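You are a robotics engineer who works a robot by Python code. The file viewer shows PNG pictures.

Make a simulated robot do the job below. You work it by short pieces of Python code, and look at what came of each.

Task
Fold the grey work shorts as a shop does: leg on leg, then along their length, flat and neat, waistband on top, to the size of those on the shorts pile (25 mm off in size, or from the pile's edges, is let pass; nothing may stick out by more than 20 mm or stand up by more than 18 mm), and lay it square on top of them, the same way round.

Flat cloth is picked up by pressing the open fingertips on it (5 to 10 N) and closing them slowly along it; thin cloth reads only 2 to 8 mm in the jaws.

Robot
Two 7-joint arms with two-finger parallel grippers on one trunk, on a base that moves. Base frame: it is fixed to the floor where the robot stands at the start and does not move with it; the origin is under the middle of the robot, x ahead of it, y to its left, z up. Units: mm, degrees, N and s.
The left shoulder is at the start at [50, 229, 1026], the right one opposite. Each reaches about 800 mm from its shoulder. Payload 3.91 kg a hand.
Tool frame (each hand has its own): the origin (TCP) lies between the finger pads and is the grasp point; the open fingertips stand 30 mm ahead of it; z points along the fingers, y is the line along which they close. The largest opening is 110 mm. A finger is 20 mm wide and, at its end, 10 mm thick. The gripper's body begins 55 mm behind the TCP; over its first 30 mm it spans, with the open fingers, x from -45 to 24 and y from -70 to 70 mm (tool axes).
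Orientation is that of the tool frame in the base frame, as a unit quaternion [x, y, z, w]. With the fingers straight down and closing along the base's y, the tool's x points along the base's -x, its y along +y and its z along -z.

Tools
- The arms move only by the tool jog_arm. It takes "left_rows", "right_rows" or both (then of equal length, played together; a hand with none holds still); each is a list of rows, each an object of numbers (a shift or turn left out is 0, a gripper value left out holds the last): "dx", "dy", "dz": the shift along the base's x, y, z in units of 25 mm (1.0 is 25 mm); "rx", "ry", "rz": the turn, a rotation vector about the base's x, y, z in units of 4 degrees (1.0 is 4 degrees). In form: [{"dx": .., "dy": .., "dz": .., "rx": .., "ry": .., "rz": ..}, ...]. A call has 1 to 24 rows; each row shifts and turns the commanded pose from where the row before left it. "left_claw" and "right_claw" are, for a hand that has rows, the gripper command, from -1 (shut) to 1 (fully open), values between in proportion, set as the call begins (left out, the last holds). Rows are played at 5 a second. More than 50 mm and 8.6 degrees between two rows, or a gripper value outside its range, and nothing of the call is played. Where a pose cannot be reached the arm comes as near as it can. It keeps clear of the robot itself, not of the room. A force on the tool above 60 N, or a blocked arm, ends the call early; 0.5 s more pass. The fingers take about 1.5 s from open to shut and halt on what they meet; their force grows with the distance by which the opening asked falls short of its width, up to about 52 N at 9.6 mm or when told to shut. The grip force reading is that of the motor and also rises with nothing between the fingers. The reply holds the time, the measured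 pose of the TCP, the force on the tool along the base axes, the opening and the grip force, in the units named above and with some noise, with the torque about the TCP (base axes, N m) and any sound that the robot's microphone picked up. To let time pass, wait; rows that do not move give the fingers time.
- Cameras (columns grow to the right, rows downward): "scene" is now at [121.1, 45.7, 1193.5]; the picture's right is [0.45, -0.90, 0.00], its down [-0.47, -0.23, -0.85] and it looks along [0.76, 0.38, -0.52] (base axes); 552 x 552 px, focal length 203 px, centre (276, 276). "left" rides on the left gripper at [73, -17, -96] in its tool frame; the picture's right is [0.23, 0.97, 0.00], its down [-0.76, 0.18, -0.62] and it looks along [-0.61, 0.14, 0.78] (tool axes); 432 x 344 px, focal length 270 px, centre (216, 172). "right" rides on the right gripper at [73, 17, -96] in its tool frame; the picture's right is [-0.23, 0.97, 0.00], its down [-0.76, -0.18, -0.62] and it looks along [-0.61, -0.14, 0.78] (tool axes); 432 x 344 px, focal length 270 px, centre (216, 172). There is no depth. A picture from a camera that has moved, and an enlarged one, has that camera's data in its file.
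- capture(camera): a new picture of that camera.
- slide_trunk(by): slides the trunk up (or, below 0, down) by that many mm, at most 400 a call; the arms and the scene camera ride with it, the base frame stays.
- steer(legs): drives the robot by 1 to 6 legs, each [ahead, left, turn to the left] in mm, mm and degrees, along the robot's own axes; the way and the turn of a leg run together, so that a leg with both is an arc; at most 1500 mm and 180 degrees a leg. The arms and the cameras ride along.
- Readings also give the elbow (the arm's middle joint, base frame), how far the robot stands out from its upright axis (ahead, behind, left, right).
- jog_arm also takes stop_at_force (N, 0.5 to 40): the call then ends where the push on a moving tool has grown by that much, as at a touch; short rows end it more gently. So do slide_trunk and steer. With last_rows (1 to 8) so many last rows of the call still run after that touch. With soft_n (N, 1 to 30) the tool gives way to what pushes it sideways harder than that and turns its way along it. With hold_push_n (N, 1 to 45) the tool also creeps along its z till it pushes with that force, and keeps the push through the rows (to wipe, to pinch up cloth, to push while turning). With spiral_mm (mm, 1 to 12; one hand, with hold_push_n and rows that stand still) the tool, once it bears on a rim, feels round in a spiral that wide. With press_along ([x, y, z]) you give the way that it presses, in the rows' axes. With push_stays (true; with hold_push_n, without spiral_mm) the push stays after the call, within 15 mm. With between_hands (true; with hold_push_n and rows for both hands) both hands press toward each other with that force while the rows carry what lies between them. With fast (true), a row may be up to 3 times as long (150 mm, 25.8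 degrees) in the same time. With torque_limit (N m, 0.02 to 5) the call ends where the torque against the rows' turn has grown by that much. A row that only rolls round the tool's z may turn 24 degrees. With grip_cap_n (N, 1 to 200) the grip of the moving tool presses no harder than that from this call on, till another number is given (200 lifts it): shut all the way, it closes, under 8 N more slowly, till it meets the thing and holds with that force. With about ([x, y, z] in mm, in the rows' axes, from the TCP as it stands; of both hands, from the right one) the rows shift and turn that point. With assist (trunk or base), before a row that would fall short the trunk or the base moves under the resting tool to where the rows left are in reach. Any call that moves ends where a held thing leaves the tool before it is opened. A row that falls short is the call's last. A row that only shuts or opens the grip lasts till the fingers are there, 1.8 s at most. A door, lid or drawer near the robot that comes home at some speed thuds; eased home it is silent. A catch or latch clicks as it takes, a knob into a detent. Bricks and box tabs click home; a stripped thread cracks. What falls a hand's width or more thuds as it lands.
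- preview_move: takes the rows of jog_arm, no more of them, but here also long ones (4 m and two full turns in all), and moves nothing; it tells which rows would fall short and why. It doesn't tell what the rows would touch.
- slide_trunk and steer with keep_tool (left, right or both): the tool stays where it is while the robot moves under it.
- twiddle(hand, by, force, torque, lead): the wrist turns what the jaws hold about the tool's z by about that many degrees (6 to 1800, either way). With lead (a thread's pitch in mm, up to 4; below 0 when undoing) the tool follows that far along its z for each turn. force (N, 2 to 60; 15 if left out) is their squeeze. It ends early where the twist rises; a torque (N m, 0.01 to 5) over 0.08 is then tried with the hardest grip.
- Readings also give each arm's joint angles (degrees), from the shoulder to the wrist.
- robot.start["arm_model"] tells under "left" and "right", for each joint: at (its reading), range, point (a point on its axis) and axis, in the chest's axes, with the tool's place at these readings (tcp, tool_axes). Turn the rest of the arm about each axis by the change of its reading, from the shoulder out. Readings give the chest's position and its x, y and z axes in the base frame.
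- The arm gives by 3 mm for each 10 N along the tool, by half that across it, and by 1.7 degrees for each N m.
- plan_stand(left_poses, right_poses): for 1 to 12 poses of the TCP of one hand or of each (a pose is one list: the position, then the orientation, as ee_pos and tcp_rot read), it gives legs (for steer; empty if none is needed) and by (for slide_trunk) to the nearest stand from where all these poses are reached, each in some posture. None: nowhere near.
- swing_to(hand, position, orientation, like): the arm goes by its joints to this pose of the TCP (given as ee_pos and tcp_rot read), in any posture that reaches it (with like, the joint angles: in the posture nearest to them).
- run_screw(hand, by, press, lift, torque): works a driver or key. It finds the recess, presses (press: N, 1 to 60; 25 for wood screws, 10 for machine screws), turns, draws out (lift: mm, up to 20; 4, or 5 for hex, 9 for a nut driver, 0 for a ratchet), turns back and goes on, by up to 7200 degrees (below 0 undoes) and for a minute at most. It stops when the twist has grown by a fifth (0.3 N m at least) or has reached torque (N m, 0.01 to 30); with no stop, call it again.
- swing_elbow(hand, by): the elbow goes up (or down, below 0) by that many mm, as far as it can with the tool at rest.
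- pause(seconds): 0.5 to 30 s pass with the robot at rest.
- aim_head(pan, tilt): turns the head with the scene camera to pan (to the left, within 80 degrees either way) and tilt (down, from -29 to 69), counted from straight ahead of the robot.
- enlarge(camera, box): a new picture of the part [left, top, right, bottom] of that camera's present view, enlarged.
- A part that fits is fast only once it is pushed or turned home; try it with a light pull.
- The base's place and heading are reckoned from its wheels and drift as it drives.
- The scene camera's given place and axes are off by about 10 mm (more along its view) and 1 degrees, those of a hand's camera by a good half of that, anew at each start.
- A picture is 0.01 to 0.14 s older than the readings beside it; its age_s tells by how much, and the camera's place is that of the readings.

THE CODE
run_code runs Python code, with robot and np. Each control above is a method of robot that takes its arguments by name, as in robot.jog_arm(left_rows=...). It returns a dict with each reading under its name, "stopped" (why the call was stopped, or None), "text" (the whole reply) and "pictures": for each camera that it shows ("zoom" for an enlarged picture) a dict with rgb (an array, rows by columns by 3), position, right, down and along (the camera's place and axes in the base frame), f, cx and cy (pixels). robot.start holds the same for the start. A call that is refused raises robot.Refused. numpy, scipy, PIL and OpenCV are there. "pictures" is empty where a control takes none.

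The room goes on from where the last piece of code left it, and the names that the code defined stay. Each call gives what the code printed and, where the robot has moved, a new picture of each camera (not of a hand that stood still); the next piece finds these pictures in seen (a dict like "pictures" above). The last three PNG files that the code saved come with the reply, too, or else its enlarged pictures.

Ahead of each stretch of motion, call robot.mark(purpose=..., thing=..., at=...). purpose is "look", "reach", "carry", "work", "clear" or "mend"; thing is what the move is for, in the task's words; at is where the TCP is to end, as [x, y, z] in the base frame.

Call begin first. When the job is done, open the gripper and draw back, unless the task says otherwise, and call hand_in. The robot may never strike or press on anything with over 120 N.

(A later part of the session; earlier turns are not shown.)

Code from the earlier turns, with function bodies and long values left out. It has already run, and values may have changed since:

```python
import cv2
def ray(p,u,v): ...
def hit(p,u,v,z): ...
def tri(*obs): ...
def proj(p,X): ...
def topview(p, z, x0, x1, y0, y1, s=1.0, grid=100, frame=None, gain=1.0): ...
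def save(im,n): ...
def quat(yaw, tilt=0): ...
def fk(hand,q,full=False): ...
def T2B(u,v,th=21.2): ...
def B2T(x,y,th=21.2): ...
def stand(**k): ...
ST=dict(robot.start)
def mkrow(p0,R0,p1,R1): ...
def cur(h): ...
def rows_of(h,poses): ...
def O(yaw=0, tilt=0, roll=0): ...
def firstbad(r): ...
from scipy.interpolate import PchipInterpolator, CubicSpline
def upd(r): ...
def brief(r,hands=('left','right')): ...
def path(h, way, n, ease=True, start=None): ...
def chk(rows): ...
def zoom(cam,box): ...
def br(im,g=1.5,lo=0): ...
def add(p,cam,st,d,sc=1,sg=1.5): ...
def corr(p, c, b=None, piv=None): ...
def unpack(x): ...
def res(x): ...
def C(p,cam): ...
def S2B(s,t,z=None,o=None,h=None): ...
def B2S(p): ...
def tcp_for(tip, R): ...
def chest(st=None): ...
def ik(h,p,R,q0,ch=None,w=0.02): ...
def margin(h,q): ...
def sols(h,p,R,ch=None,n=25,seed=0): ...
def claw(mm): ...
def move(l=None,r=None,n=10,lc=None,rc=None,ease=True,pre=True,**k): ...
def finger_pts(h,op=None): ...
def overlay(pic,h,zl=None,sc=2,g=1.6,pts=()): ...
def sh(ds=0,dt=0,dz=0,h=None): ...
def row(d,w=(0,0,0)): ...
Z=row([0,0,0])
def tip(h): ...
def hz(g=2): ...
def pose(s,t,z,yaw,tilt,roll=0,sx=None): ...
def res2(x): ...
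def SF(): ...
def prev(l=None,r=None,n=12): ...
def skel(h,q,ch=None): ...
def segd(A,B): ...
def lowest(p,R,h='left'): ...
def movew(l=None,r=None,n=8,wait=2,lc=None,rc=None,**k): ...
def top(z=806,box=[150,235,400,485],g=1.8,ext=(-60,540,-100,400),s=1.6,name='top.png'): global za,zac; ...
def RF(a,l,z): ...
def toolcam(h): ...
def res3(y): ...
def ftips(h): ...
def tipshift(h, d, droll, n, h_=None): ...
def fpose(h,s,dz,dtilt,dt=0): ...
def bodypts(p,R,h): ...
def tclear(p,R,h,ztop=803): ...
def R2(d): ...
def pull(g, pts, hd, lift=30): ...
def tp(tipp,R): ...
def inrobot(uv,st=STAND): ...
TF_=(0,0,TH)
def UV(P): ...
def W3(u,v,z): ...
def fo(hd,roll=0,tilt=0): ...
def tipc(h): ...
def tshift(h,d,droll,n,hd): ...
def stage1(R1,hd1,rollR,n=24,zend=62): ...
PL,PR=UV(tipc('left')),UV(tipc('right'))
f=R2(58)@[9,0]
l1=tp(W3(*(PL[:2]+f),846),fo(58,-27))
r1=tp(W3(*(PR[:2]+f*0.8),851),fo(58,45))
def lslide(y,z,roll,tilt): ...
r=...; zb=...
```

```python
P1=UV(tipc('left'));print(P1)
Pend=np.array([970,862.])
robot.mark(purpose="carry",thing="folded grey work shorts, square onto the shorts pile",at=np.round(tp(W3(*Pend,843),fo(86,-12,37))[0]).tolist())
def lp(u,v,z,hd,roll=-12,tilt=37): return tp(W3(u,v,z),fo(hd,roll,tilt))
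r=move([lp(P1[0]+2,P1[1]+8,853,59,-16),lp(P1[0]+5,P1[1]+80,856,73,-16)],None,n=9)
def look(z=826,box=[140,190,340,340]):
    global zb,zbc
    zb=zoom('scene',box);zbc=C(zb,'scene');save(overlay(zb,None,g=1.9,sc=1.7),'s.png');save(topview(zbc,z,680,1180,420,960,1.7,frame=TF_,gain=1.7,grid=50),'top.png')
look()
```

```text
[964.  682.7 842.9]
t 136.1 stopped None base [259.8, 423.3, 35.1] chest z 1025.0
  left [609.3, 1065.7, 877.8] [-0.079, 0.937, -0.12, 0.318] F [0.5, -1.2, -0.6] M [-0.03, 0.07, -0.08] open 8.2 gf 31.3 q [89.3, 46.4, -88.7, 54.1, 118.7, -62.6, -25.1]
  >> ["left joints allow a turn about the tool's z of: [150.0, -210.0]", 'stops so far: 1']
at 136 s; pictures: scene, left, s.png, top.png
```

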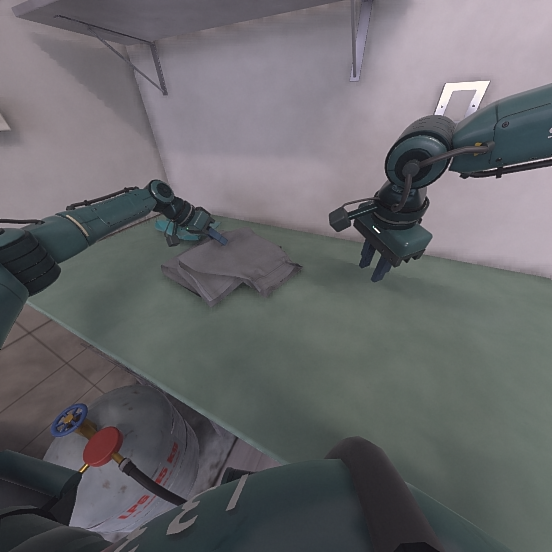

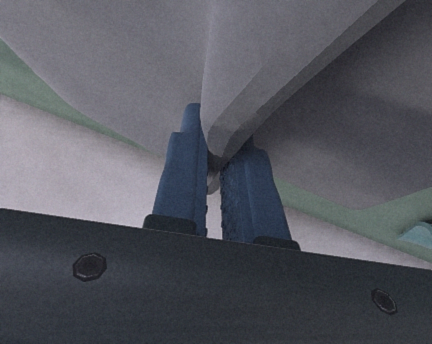

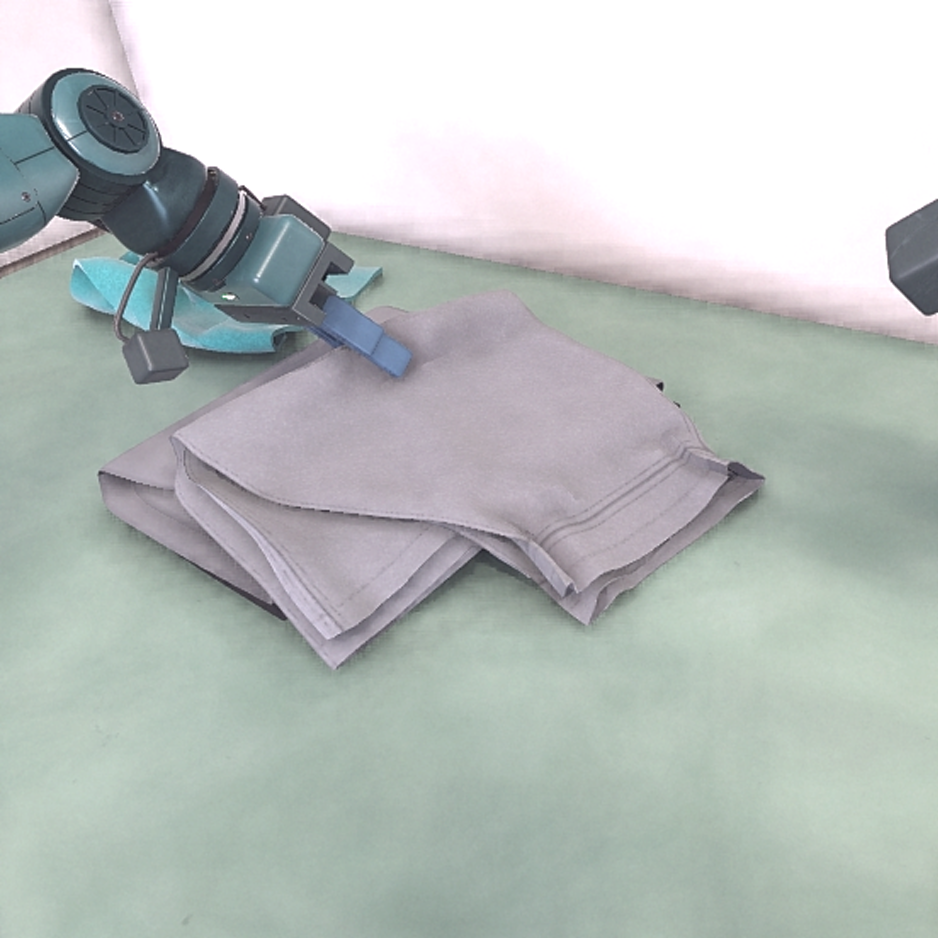

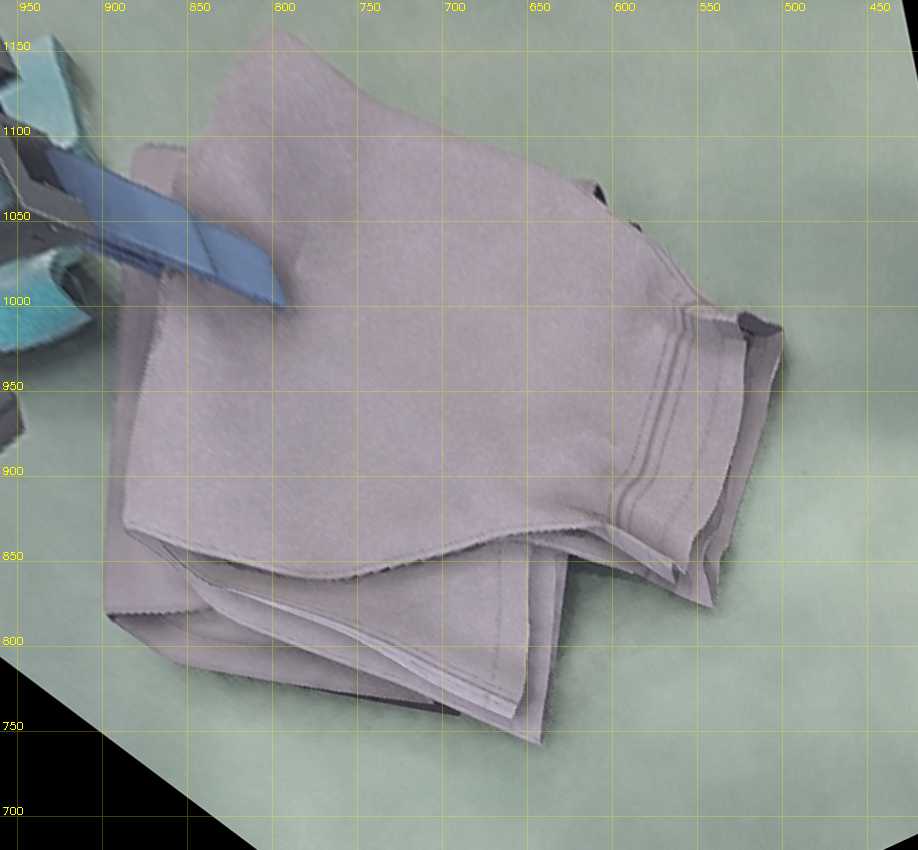

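```python
P2=UV(tipc('left'));g=np.array([-28.,124]);b=np.array([967,860.])
print(P2,[round(pull(g,[P2[:2],(P2[:2]+b)/2+[du,0],b],75.5),1) for du in(-20,-10,0,10)], round(pull(g,[P1[:2],P2[:2]],60),1))
r=move([lp(965,818,854,81,-15)],None,n=6)
look()
```

```text
[968.8 761.7 854.7] [np.float64(85.3), np.float64(86.7), np.float64(87.9), np.float64(88.7)] 74.5
t 139.7 stopped None base [259.8, 423.3, 35.1] chest z 1025.0
  left [584.5, 1113.8, 877.7] [-0.141, 0.93, -0.093, 0.325] F [0.5, -1.2, -0.8] M [-0.1, 0.02, -0.12] open 8.1 gf 30.2 q [88.8, 48.0, -87.5, 49.2, 116.8, -62.0, -23.8]
  >> ["left joints allow a turn about the tool's z of: [150.0, -200.0]", 'stops so far: 1']
at 140 s; pictures: scene, left, s.png, top.png
```

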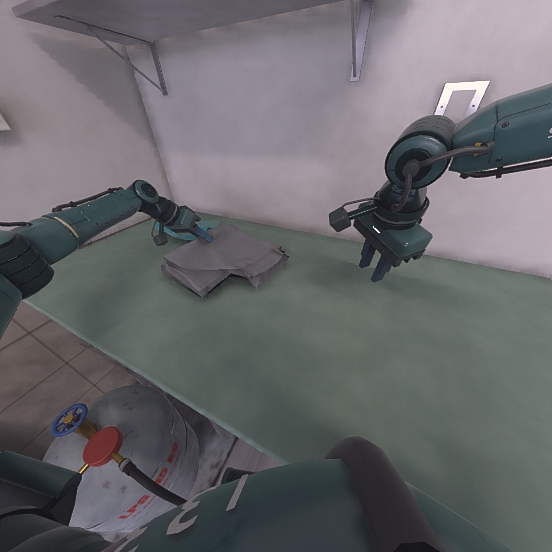

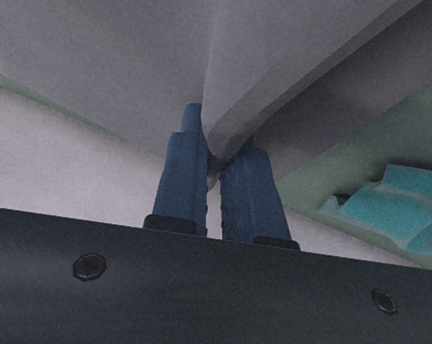

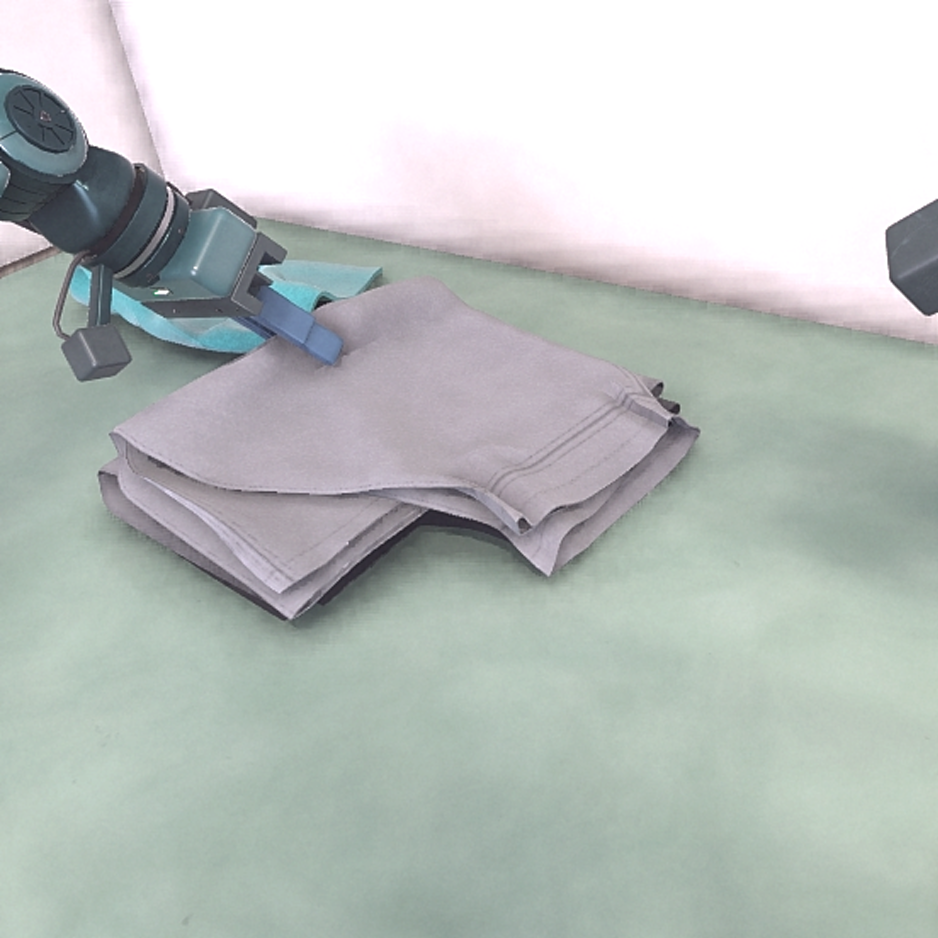

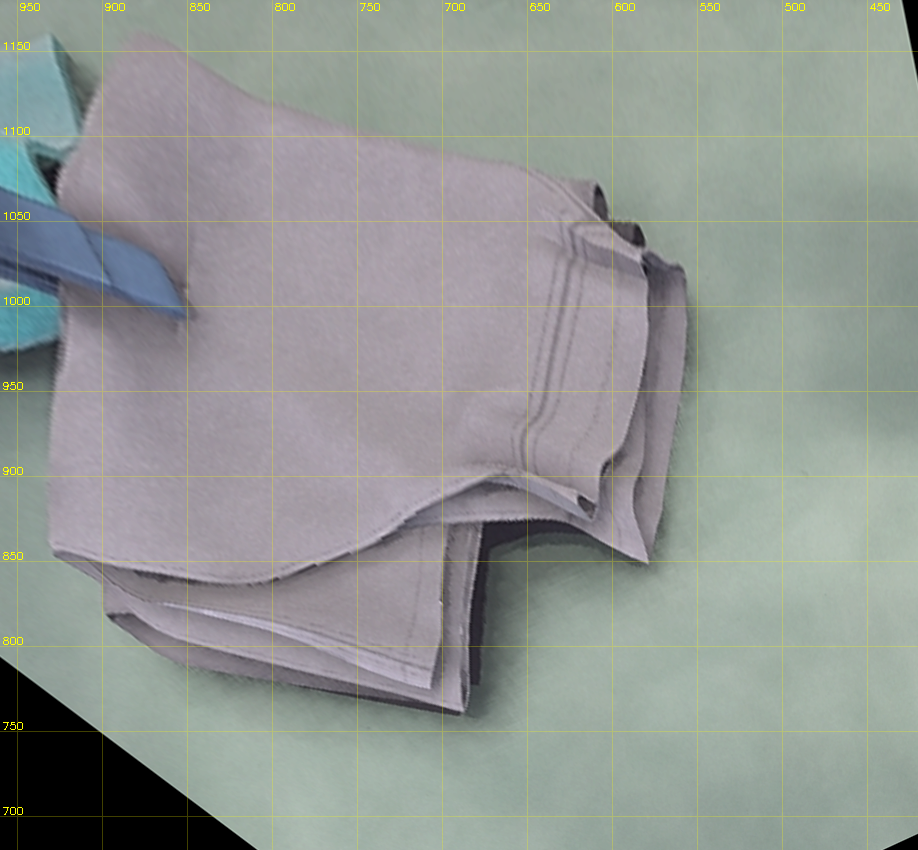

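```python
r=move([lp(966,838,853,84,-20),lp(967,847,847,85.5,-25)],None,n=5)
print(UV(tipc('left')))
look(box=[140,195,310,330])
```

```text
t 142.7 stopped None base [259.8, 423.3, 35.1] chest z 1025.1
  left [575.2, 1143.7, 868.7] [-0.2, 0.907, -0.154, 0.337] F [0.7, -1.6, 0.3] M [-0.05, 0.09, -0.13] open 8.1 gf 30.2 q [85.8, 42.0, -82.4, 30.0, 123.6, -69.2, -30.0]
  >> ["left joints allow a turn about the tool's z of: [140.0, -210.0]", 'stops so far: 1']
[967.1 846.9 846.9]
at 143 s; pictures: scene, left, s.png, top.png
```

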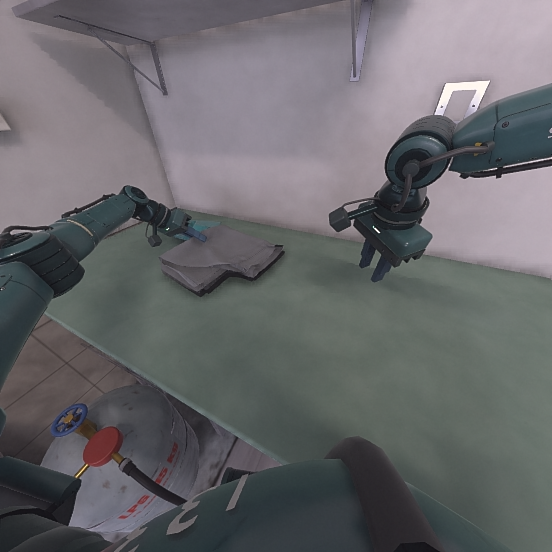

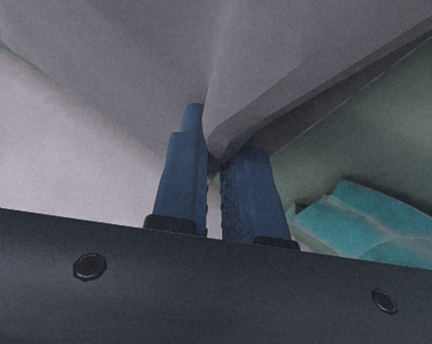

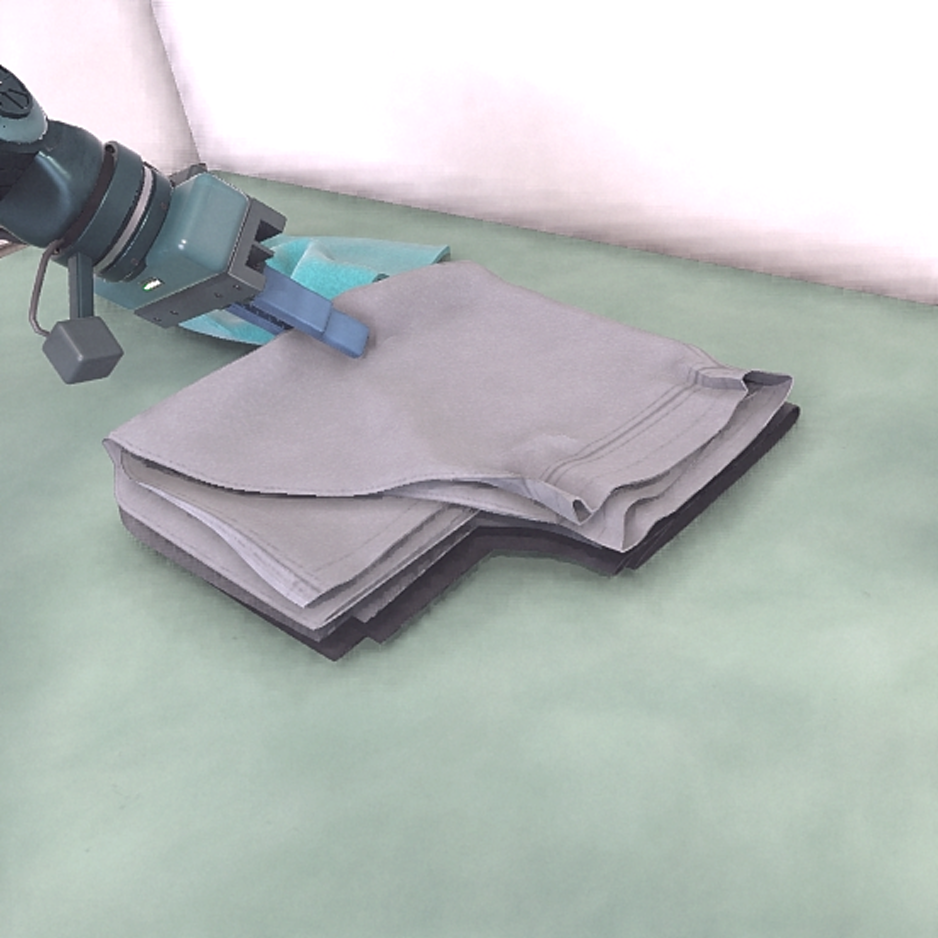

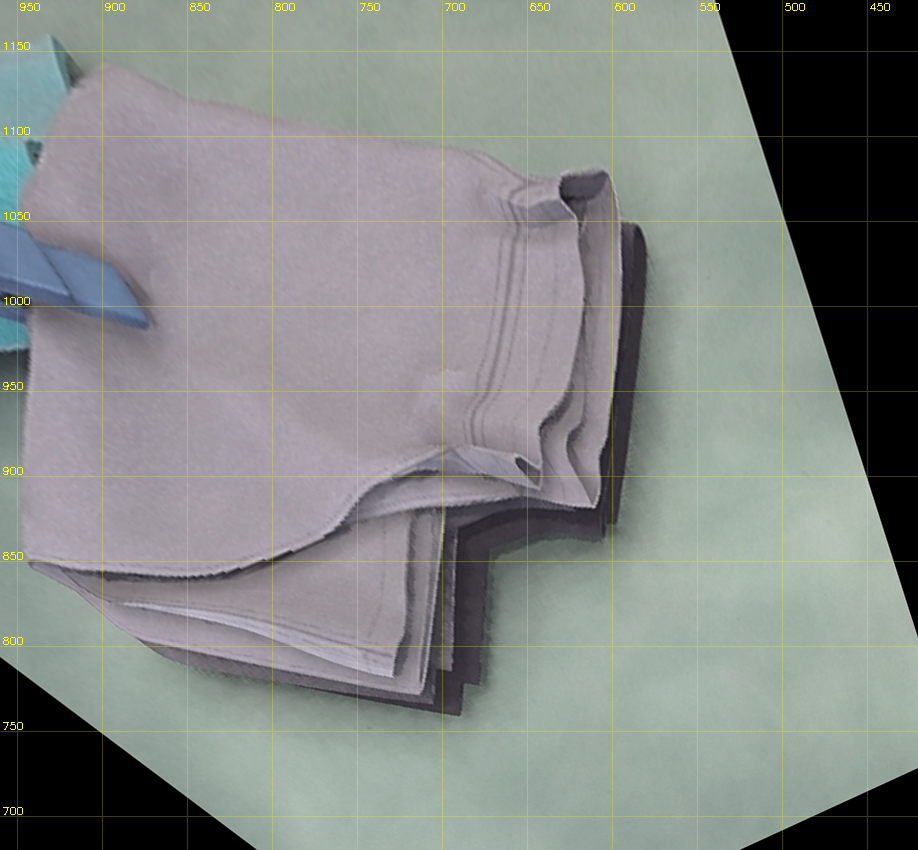

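```python
w=[lp(962,856,858,85.5,-25),lp(945,862,885,85.5,-18,32),lp(925,850,925,85.5,-6,18)]
robot.mark(purpose="clear",thing="folded grey work shorts on the pile",at=np.round(w[-1][0]).tolist())
r=movew(w,None,n=8,wait=2,lc=30)
look(box=[140,195,310,330])
```

```text
t 145.7 stopped None base [259.8, 423.3, 35.1] chest z 1023.7
  left [545.3, 1128.3, 953.5] [-0.153, 0.974, -0.028, 0.163] F [0.4, 0.1, -0.3] M [-0.02, 0.06, -0.02] open 30.1 gf 0.1 q [104.4, 39.8, -98.7, 37.0, 108.1, -84.3, -20.1]
  >> ["left joints allow a turn about the tool's z of: [150.0, -190.0]", 'stops so far: 1']
at 146 s; pictures: scene, left, s.png, top.png
```

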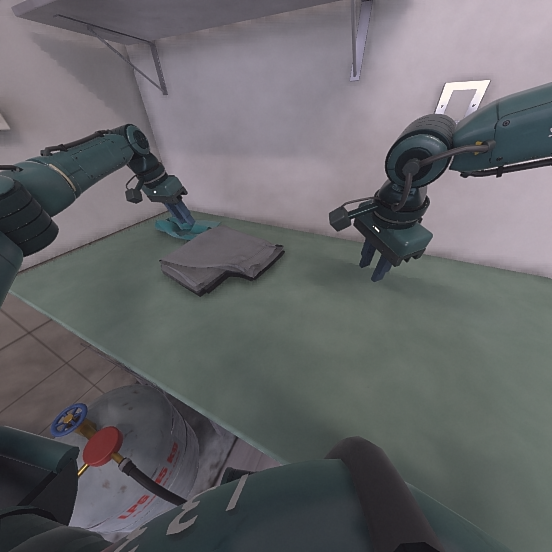

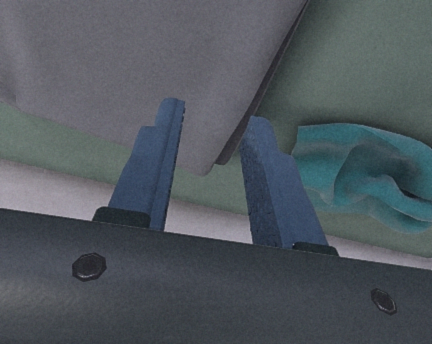

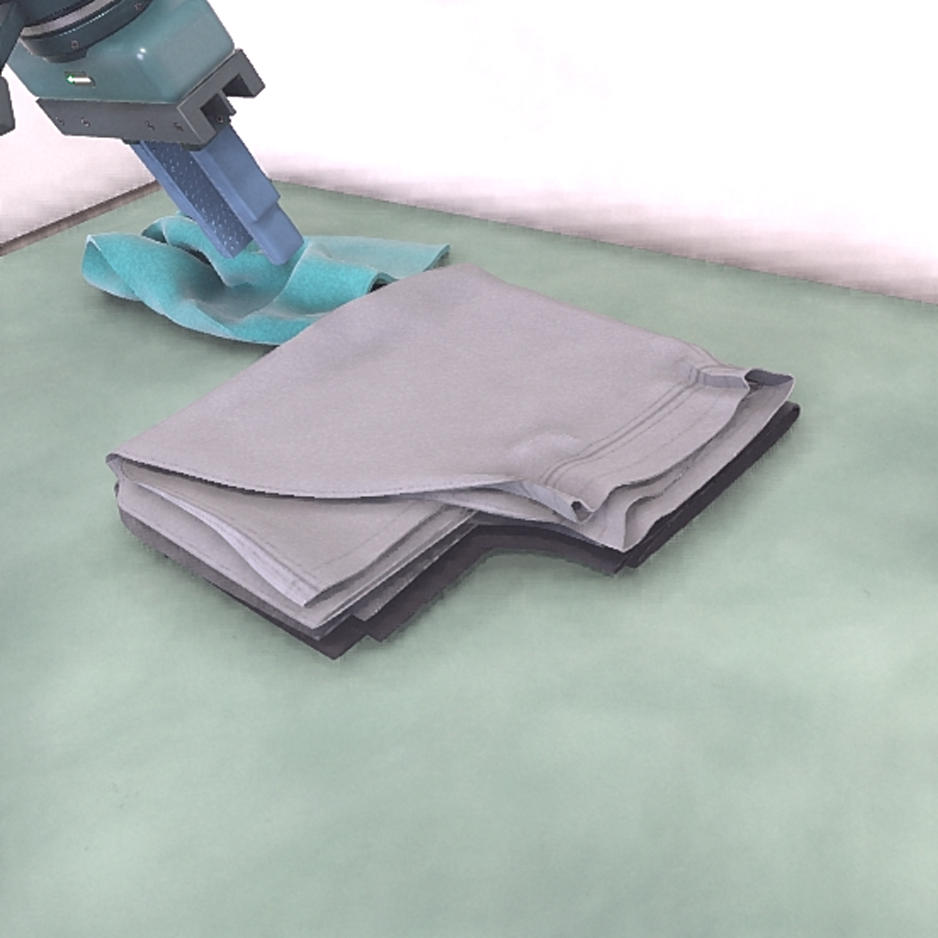

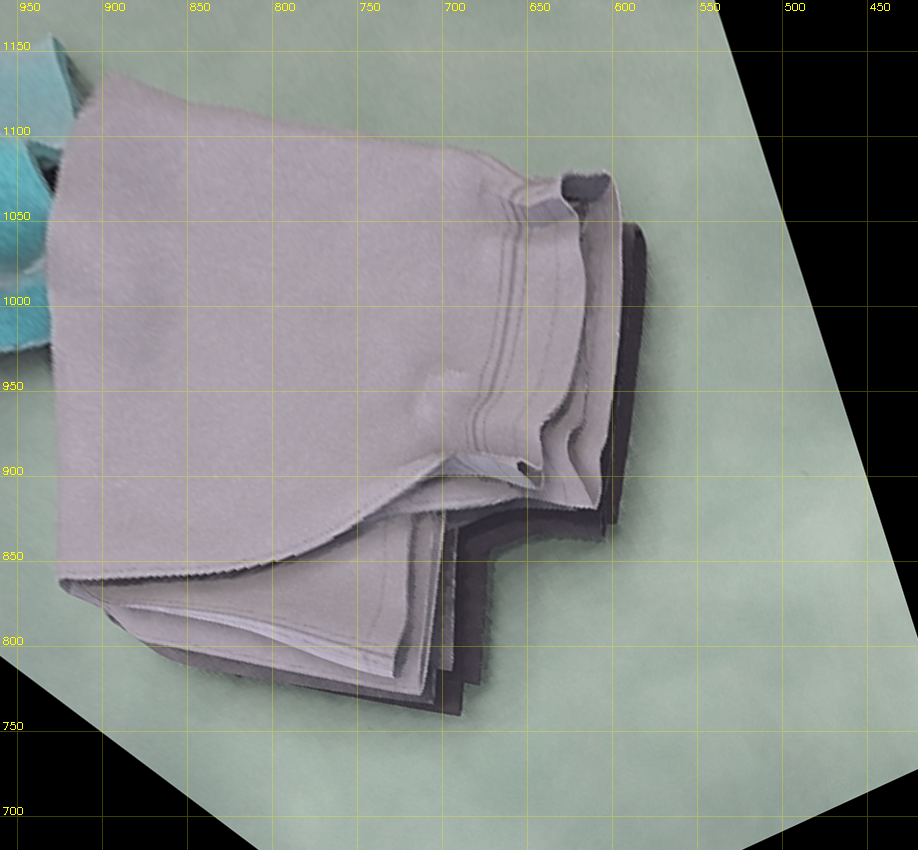

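```python
S10,L10=seen['scene'],seen['left'];zb10=zb;zbc10=zbc
zl_=zoom('left',[130,0,370,191]);zlc=C(zl_,'left');save(overlay(zl_,None,g=2.3),'l.png')
zl2=zoom('left',[0,20,130,124]);save(overlay(zl2,None,g=2.3),'l2.png')
za_=zoom('scene',[225,232,295,292]);zac_=C(za_,'scene');save(overlay(za_,None,g=2,sc=1.7),'a.png')
Lc=C(L10,'left')
X,e=tri((Lc,205,176),(zbc,468/1.7,264/1.7));print('far corner',UV(X),e)
sil=np.array([(107,457),(170,415),(240,375),(300,332),(350,302),(400,279),(440,267),(468,264)],float)/1.7
sil=PchipInterpolator(np.arange(8),sil)(np.linspace(0,7,300))
for q in [(305,0),(285,35),(265,75),(245,113),(228,145),(212,168)]:
    X,e=min((tri((Lc,*q),(zbc,*p)) for p in sil),key=lambda t:t[1][0]);print(q,UV(X),e)
print('pile edge in left cam',[UV(hit(Lc,*q,822)) for q in [(307,5),(270,85),(226,165)]])
```

```text
far corner [1085.   851.3  852.1] [1.7, 1.7]
(305, 0) [888.9 883.6 851.8] [0.2, 0.2]
(285, 35) [908.7 879.5 854.3] [0.1, 0.1]
(265, 75) [934.7 875.7 859.1] [0.0, 0.0]
(245, 113) [966.7 870.5 863.8] [0.2, 0.2]
(228, 145) [1005.2  865.1  865.4] [0.2, 0.2]
(212, 168) [1047.2  856.6  863.5] [0.1, 0.1]
pile edge in left cam [array([902.6, 891.4, 822. ]), array([967.8, 888. , 822. ]), array([1093.2,  873.4,  822. ])]
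at 146 s; pictures: l.png, l2.png, a.png
```

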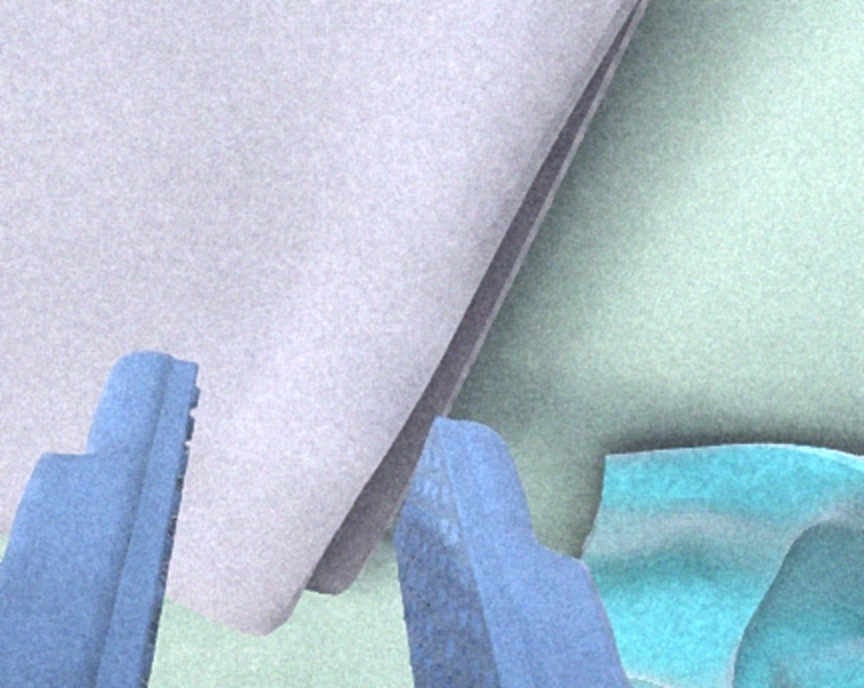

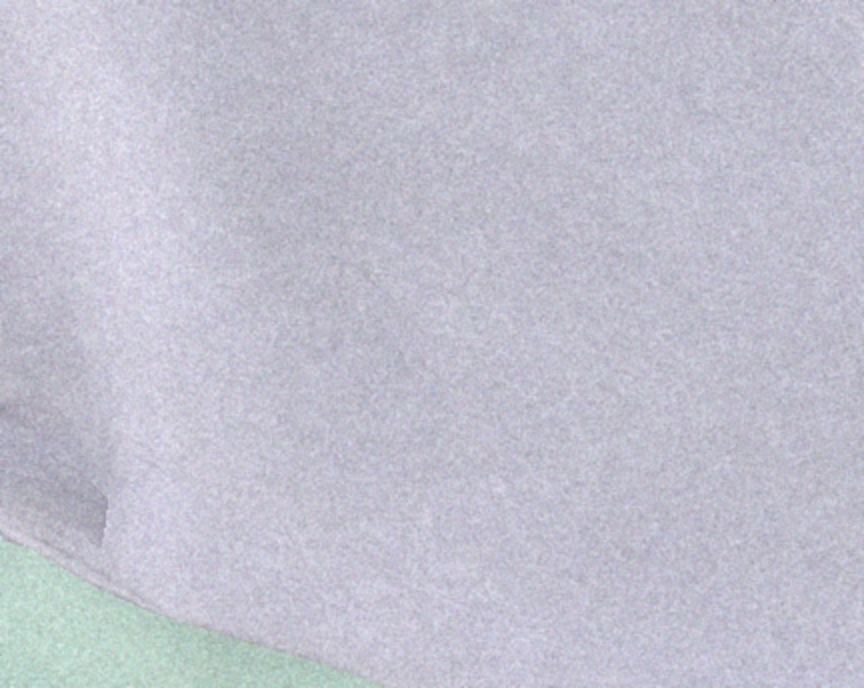

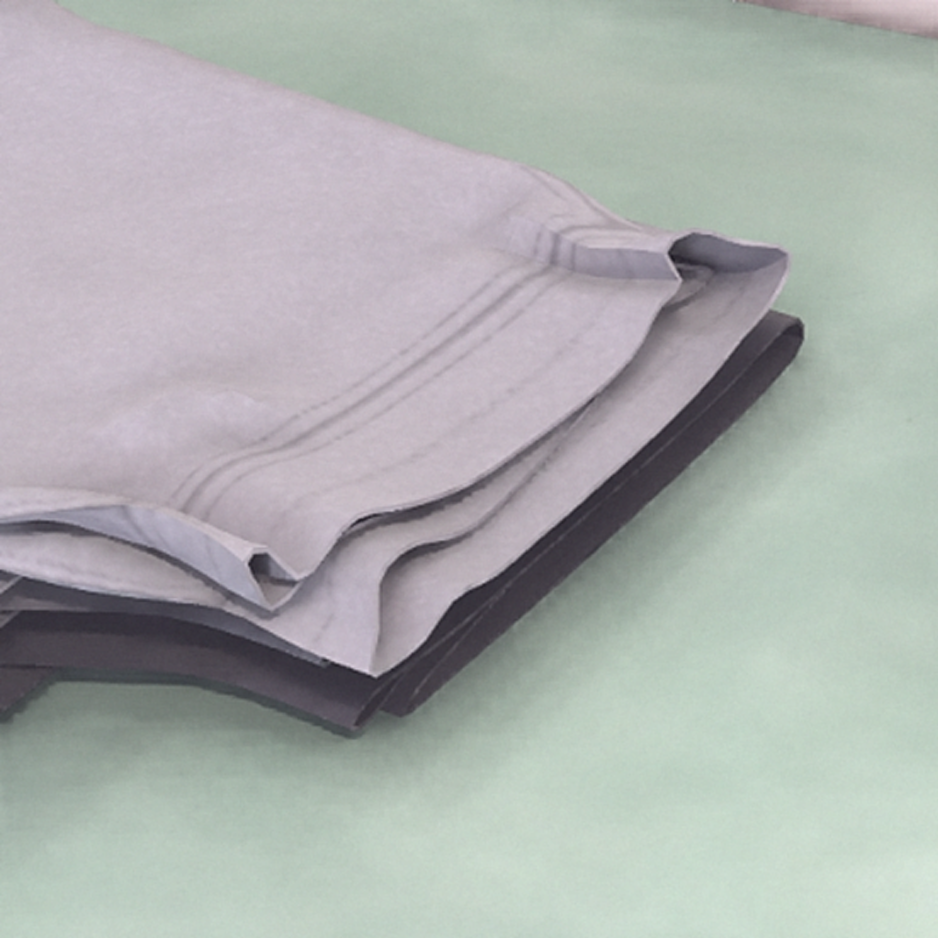

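```python
def cp(u,v,z,hd=96,tilt=40,roll=0):
    # pose whose lowest fingertip corner is at (u,v,z)
    R=fo(hd,roll,tilt);return (W3(u,v,z)-R.apply([10 if tilt>3 else 0,0,30]),R)
robot.mark(purpose="work",thing="folded grey work shorts: press the fold flat",at=np.round(cp(1005,866,836)[0]).tolist())
r=move([cp(985,848,895),cp(1004,850,868),cp(1005,861,852),cp(1005,866,841)],None,n=11,lc=0)
if r:
    r=upd(robot.jog_arm(left_rows=[Z]*7,hold_push_n=9,press_along=[0,0,-1]));brief(r,['left']);print(UV(tip('left')))
    look(box=[140,195,310,330])
```

```text
t 148.3 stopped None base [259.8, 423.3, 35.1] chest z 1024.0
  left [613.4, 1165.0, 871.1] [-0.219, 0.914, 0.08, 0.333] F [0.8, 0.3, 1.1] M [-0.13, 0.08, -0.09] open 0.0 gf 27.6 q [92.6, 41.9, -98.3, 46.1, 99.6, -46.8, -5.6]
  >> ["left joints allow a turn about the tool's z of: [160.0, -180.0]", 'stops so far: 1']
t 149.8 stopped None base [259.8, 423.3, 35.1] chest z 1024.3
  left [613.4, 1164.9, 868.0] [-0.22, 0.911, 0.083, 0.338] F [0.0, 2.1, 8.8] M [-0.03, 0.0, -0.09] open 0.0 gf 27.7 q [92.0, 42.2, -98.1, 46.7, 99.0, -45.5, -5.1]
  >> ["left joints allow a turn about the tool's z of: [160.0, -180.0]", 'stops so far: 1']
[1005.1  865.6  838.7]
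at 150 s; pictures: scene, left, s.png, top.png
```

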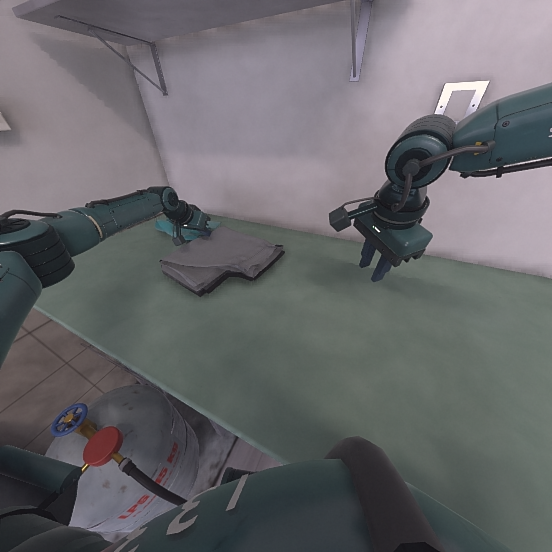

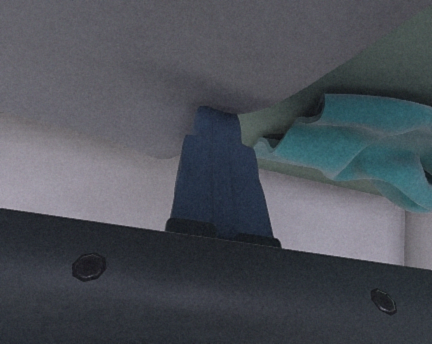

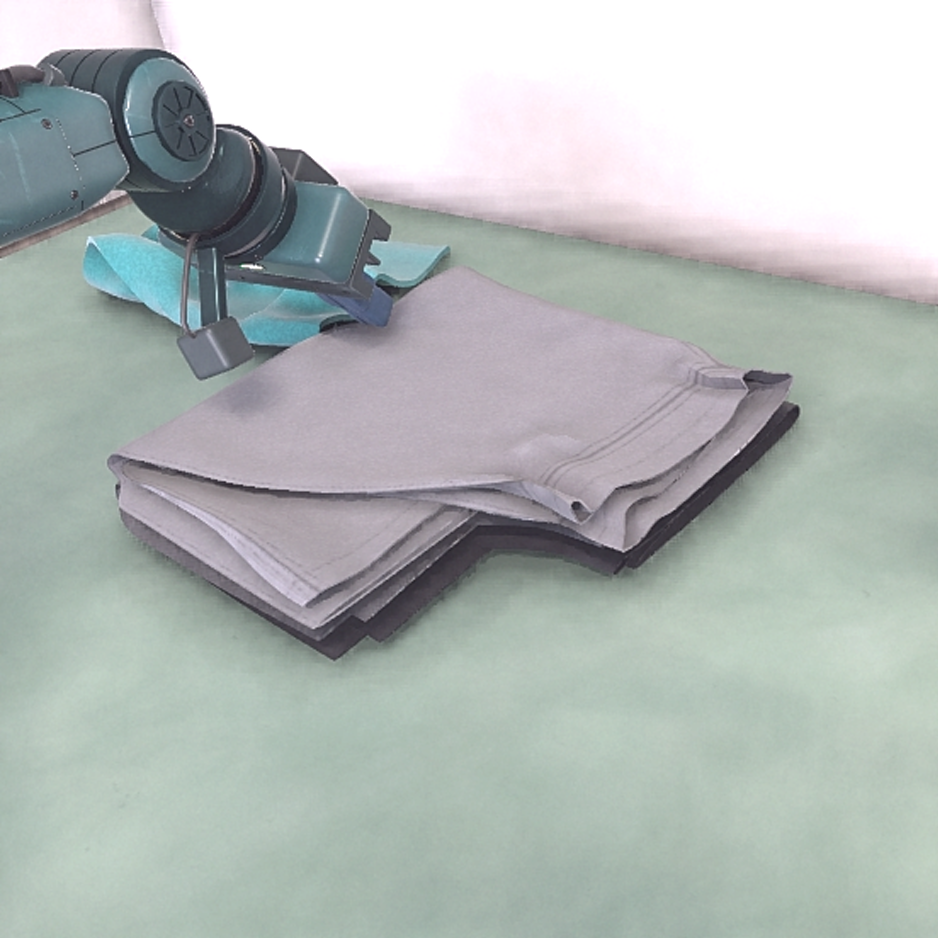

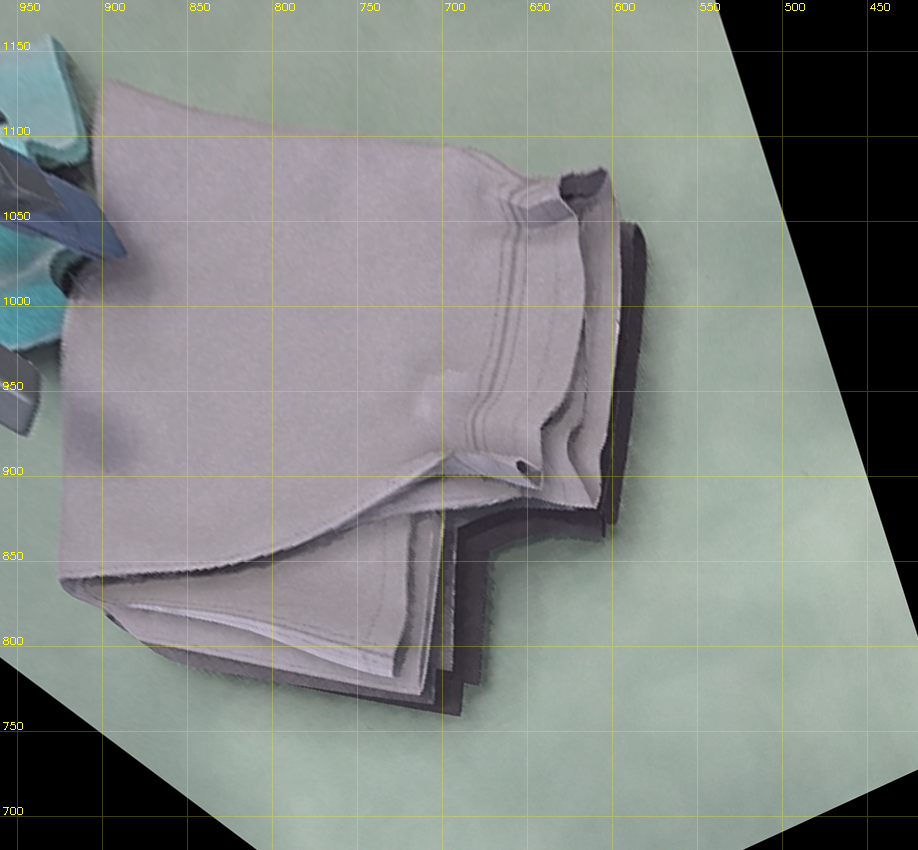

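```python
r=move([cp(1003,866,860),cp(965,866,888,tilt=33),cp(935,866,890,tilt=28)],None,n=7)
look(box=[140,195,310,330])
def sils(pic,pts,sc):
    a=np.array(pts,float)/sc;return PchipInterpolator(np.arange(len(a)),a)(np.linspace(0,len(a)-1,300))
im=np.vstack([overlay(z_,None,g=1.9,sc=1.7)[230:520,60:560] for z_ in(zb10,zb)]);save(cv2.resize(im,None,fx=1.7,fy=1.7,interpolation=cv2.INTER_CUBIC),'cmp.png')
```

```text
t 151.6 stopped None base [259.8, 423.3, 35.1] chest z 1024.0
  left [553.0, 1143.3, 914.9] [-0.232, 0.944, 0.054, 0.229] F [0.3, 0.7, -0.2] M [-0.1, 0.07, -0.04] open 0.0 gf 28.0 q [100.8, 48.3, -98.6, 55.2, 96.9, -66.5, -1.0]
  >> ["left joints allow a turn about the tool's z of: [170.0, -170.0]", 'stops so far: 1']
at 152 s; pictures: scene, left, s.png, top.png, cmp.png
```

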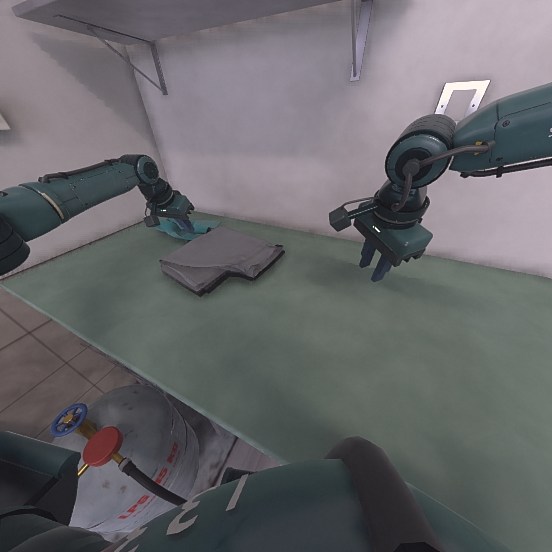

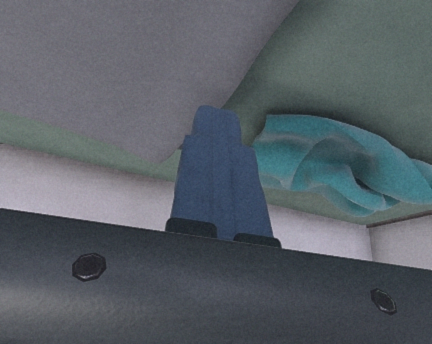

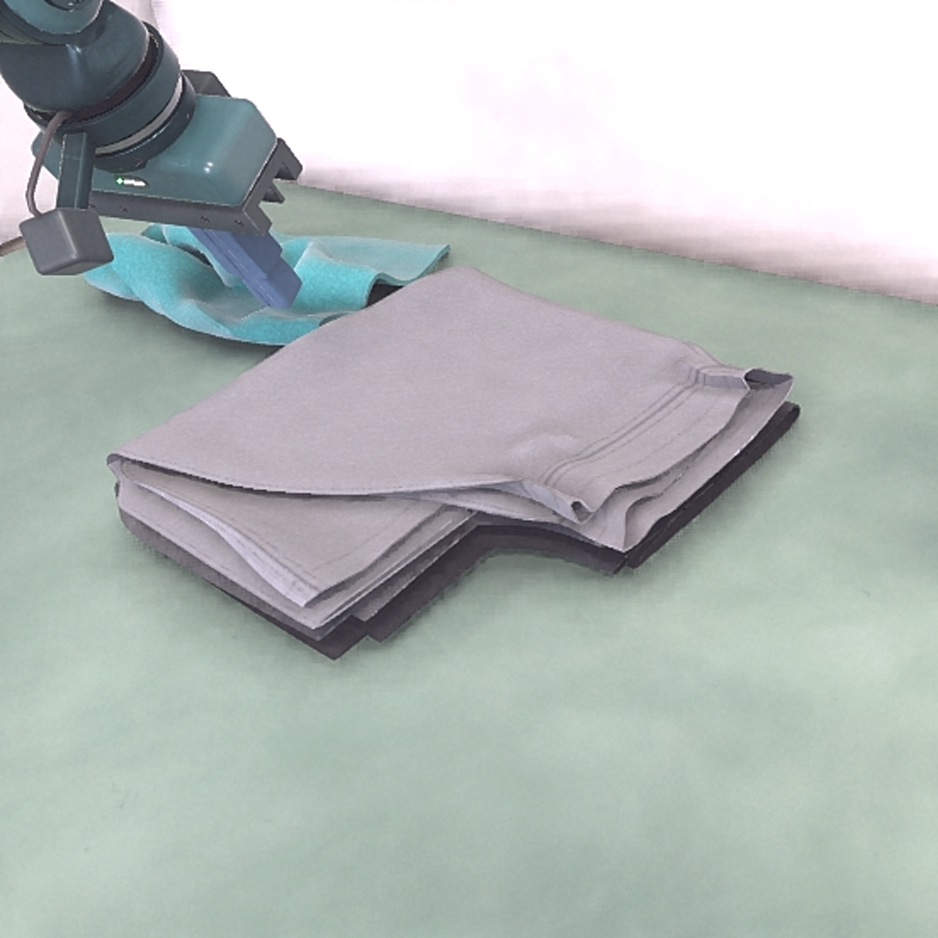

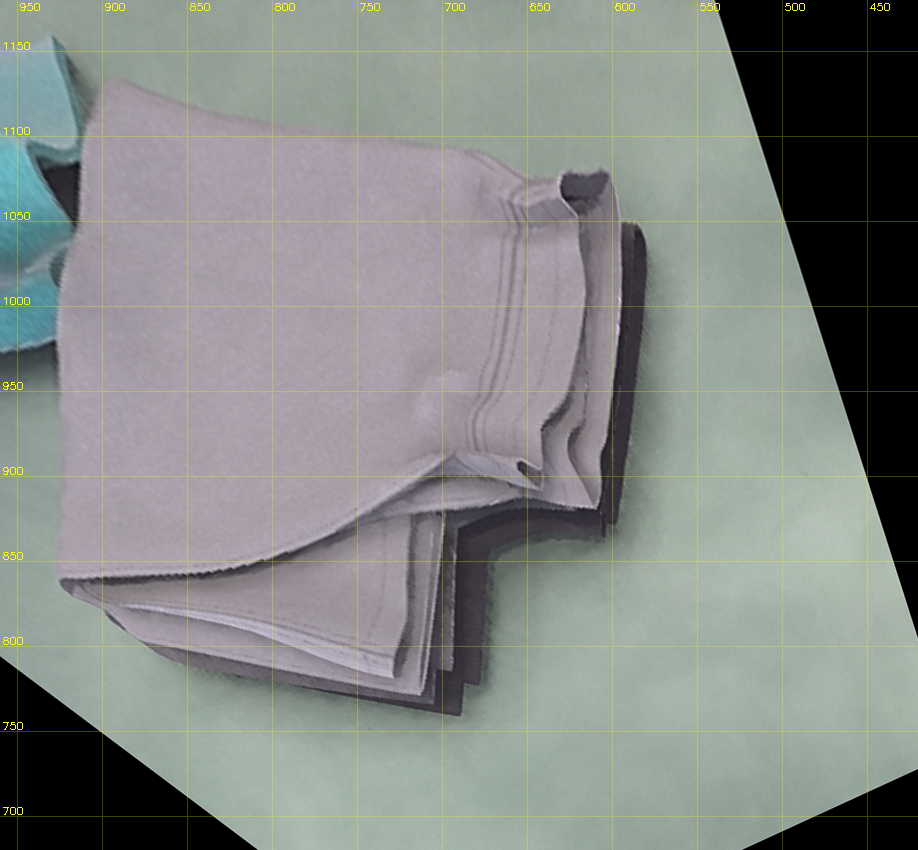

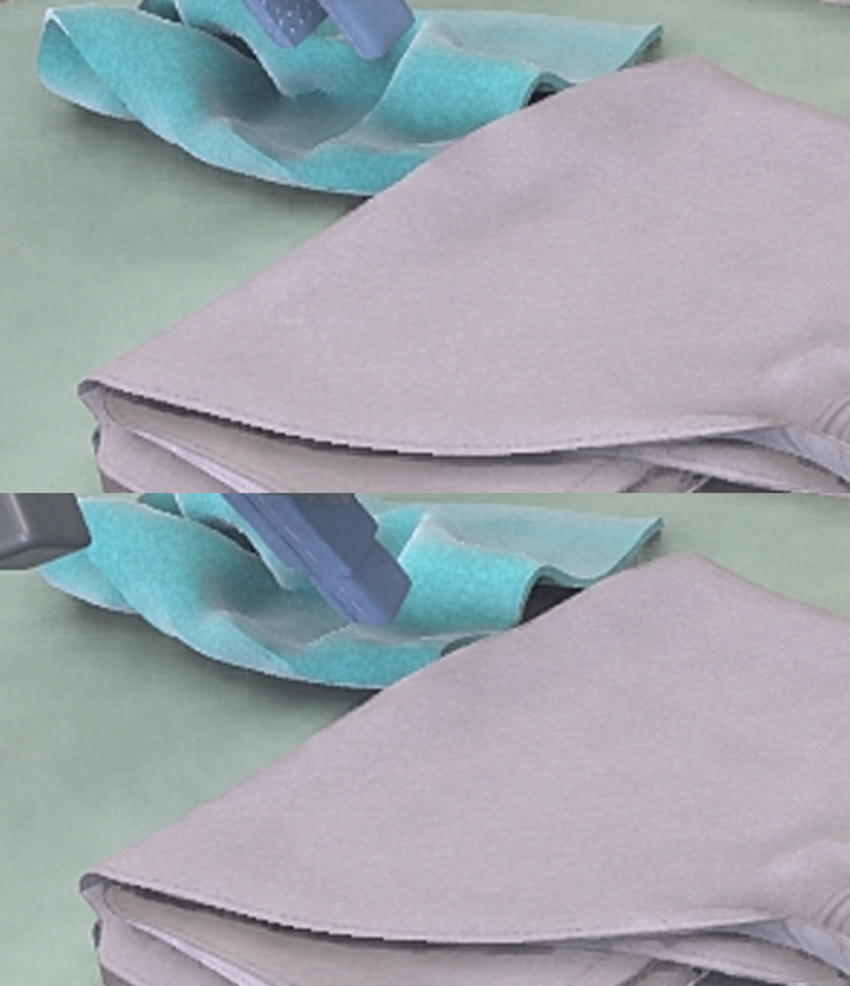

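```python
def crest(pic,pts,sc=1.7,vf=lambda u:889-(u-815)*0.1):
    out=[]
    for q in pts:
        zs_=np.arange(825,885,.5);P=np.array([np.r_[B2T(*hit(pic,q[0]/sc,q[1]/sc,z)[:2]),z] for z in zs_])
        out.append(np.round(P[np.argmin(abs(P[:,1]-vf(P[:,0])))]).tolist())
    return out
print(crest(zbc,[(112,455),(170,417),(240,375),(300,337),(350,314),(400,289),(440,272),(465,266)]))
def pat(u,v,tilt,hd=96,F=9,via=(),dv=-8,n=8,hold=6):
    r=move(list(via)+[cp(u,v+dv,866,hd,tilt),cp(u,v+dv/4,851,hd,tilt),cp(u,v,841,hd,tilt)],None,n=n)
    if r is None: raise RuntimeError('short')
    r=upd(robot.jog_arm(left_rows=[Z]*hold,hold_push_n=F,press_along=[0,0,-1]));print('pressed',UV(tip('left')),r['left_contact_force'])
pat(945,874,30,n=6)
pat(852,883,18,via=[cp(943,874,858,96,30),cp(895,876,874,96,24)],n=10)
r=move([cp(853,882,860,96,18),cp(960,865,890,98,35),cp(1040,852,888,102,46)],None,n=10)
look(box=[140,195,310,330])
```

```text
[[818.0, 889.0, 848.0], [855.0, 885.0, 852.0], [904.0, 880.0, 854.0], [950.0, 876.0, 858.0], [990.0, 872.0, 856.0], [1033.0, 867.0, 855.0], [1070.0, 864.0, 852.0], [1094.0, 861.0, 847.0]]
t 153.2 stopped None base [259.8, 423.3, 35.1] chest z 1023.9
  left [560.7, 1153.1, 872.6] [-0.225, 0.94, 0.059, 0.249] F [0.5, 0.4, 0.3] M [-0.08, 0.11, -0.03] open 0.0 gf 28.0 q [96.1, 47.9, -99.7, 53.8, 98.0, -58.7, -3.2]
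  >> ["left joints allow a turn about the tool's z of: [170.0, -180.0]", 'stops so far: 1']
pressed [945.8 873.8 835.9] [-0.5, 0.7, 8.2]
t 156.9 stopped None base [259.8, 423.2, 35.1] chest z 1024.1
  left [475.5, 1130.9, 867.6] [-0.231, 0.961, 0.036, 0.149] F [0.4, -0.2, 2.8] M [-0.13, 0.08, -0.02] open 0.0 gf 28.1 q [100.2, 58.7, -102.2, 66.9, 96.3, -71.4, -0.4]
  >> ["left joints allow a turn about the tool's z of: [170.0, -170.0]", 'stops so far: 1']
pressed [851.8 882.2 834.4] [-0.4, 0.1, 8.2]
t 161.0 stopped None base [259.7, 423.3, 35.1] chest z 1023.6
  left [649.3, 1162.0, 911.2] [-0.263, 0.882, 0.114, 0.374] F [0.1, 1.3, -0.3] M [-0.14, 0.07, -0.14] open 0.0 gf 27.8 q [94.4, 38.0, -95.9, 45.7, 88.6, -44.4, 8.2]
  >> ["left joints allow a turn about the tool's z of: [180.0, -160.0]", 'stops so far: 1']
at 161 s; pictures: scene, left, s.png, top.png
```

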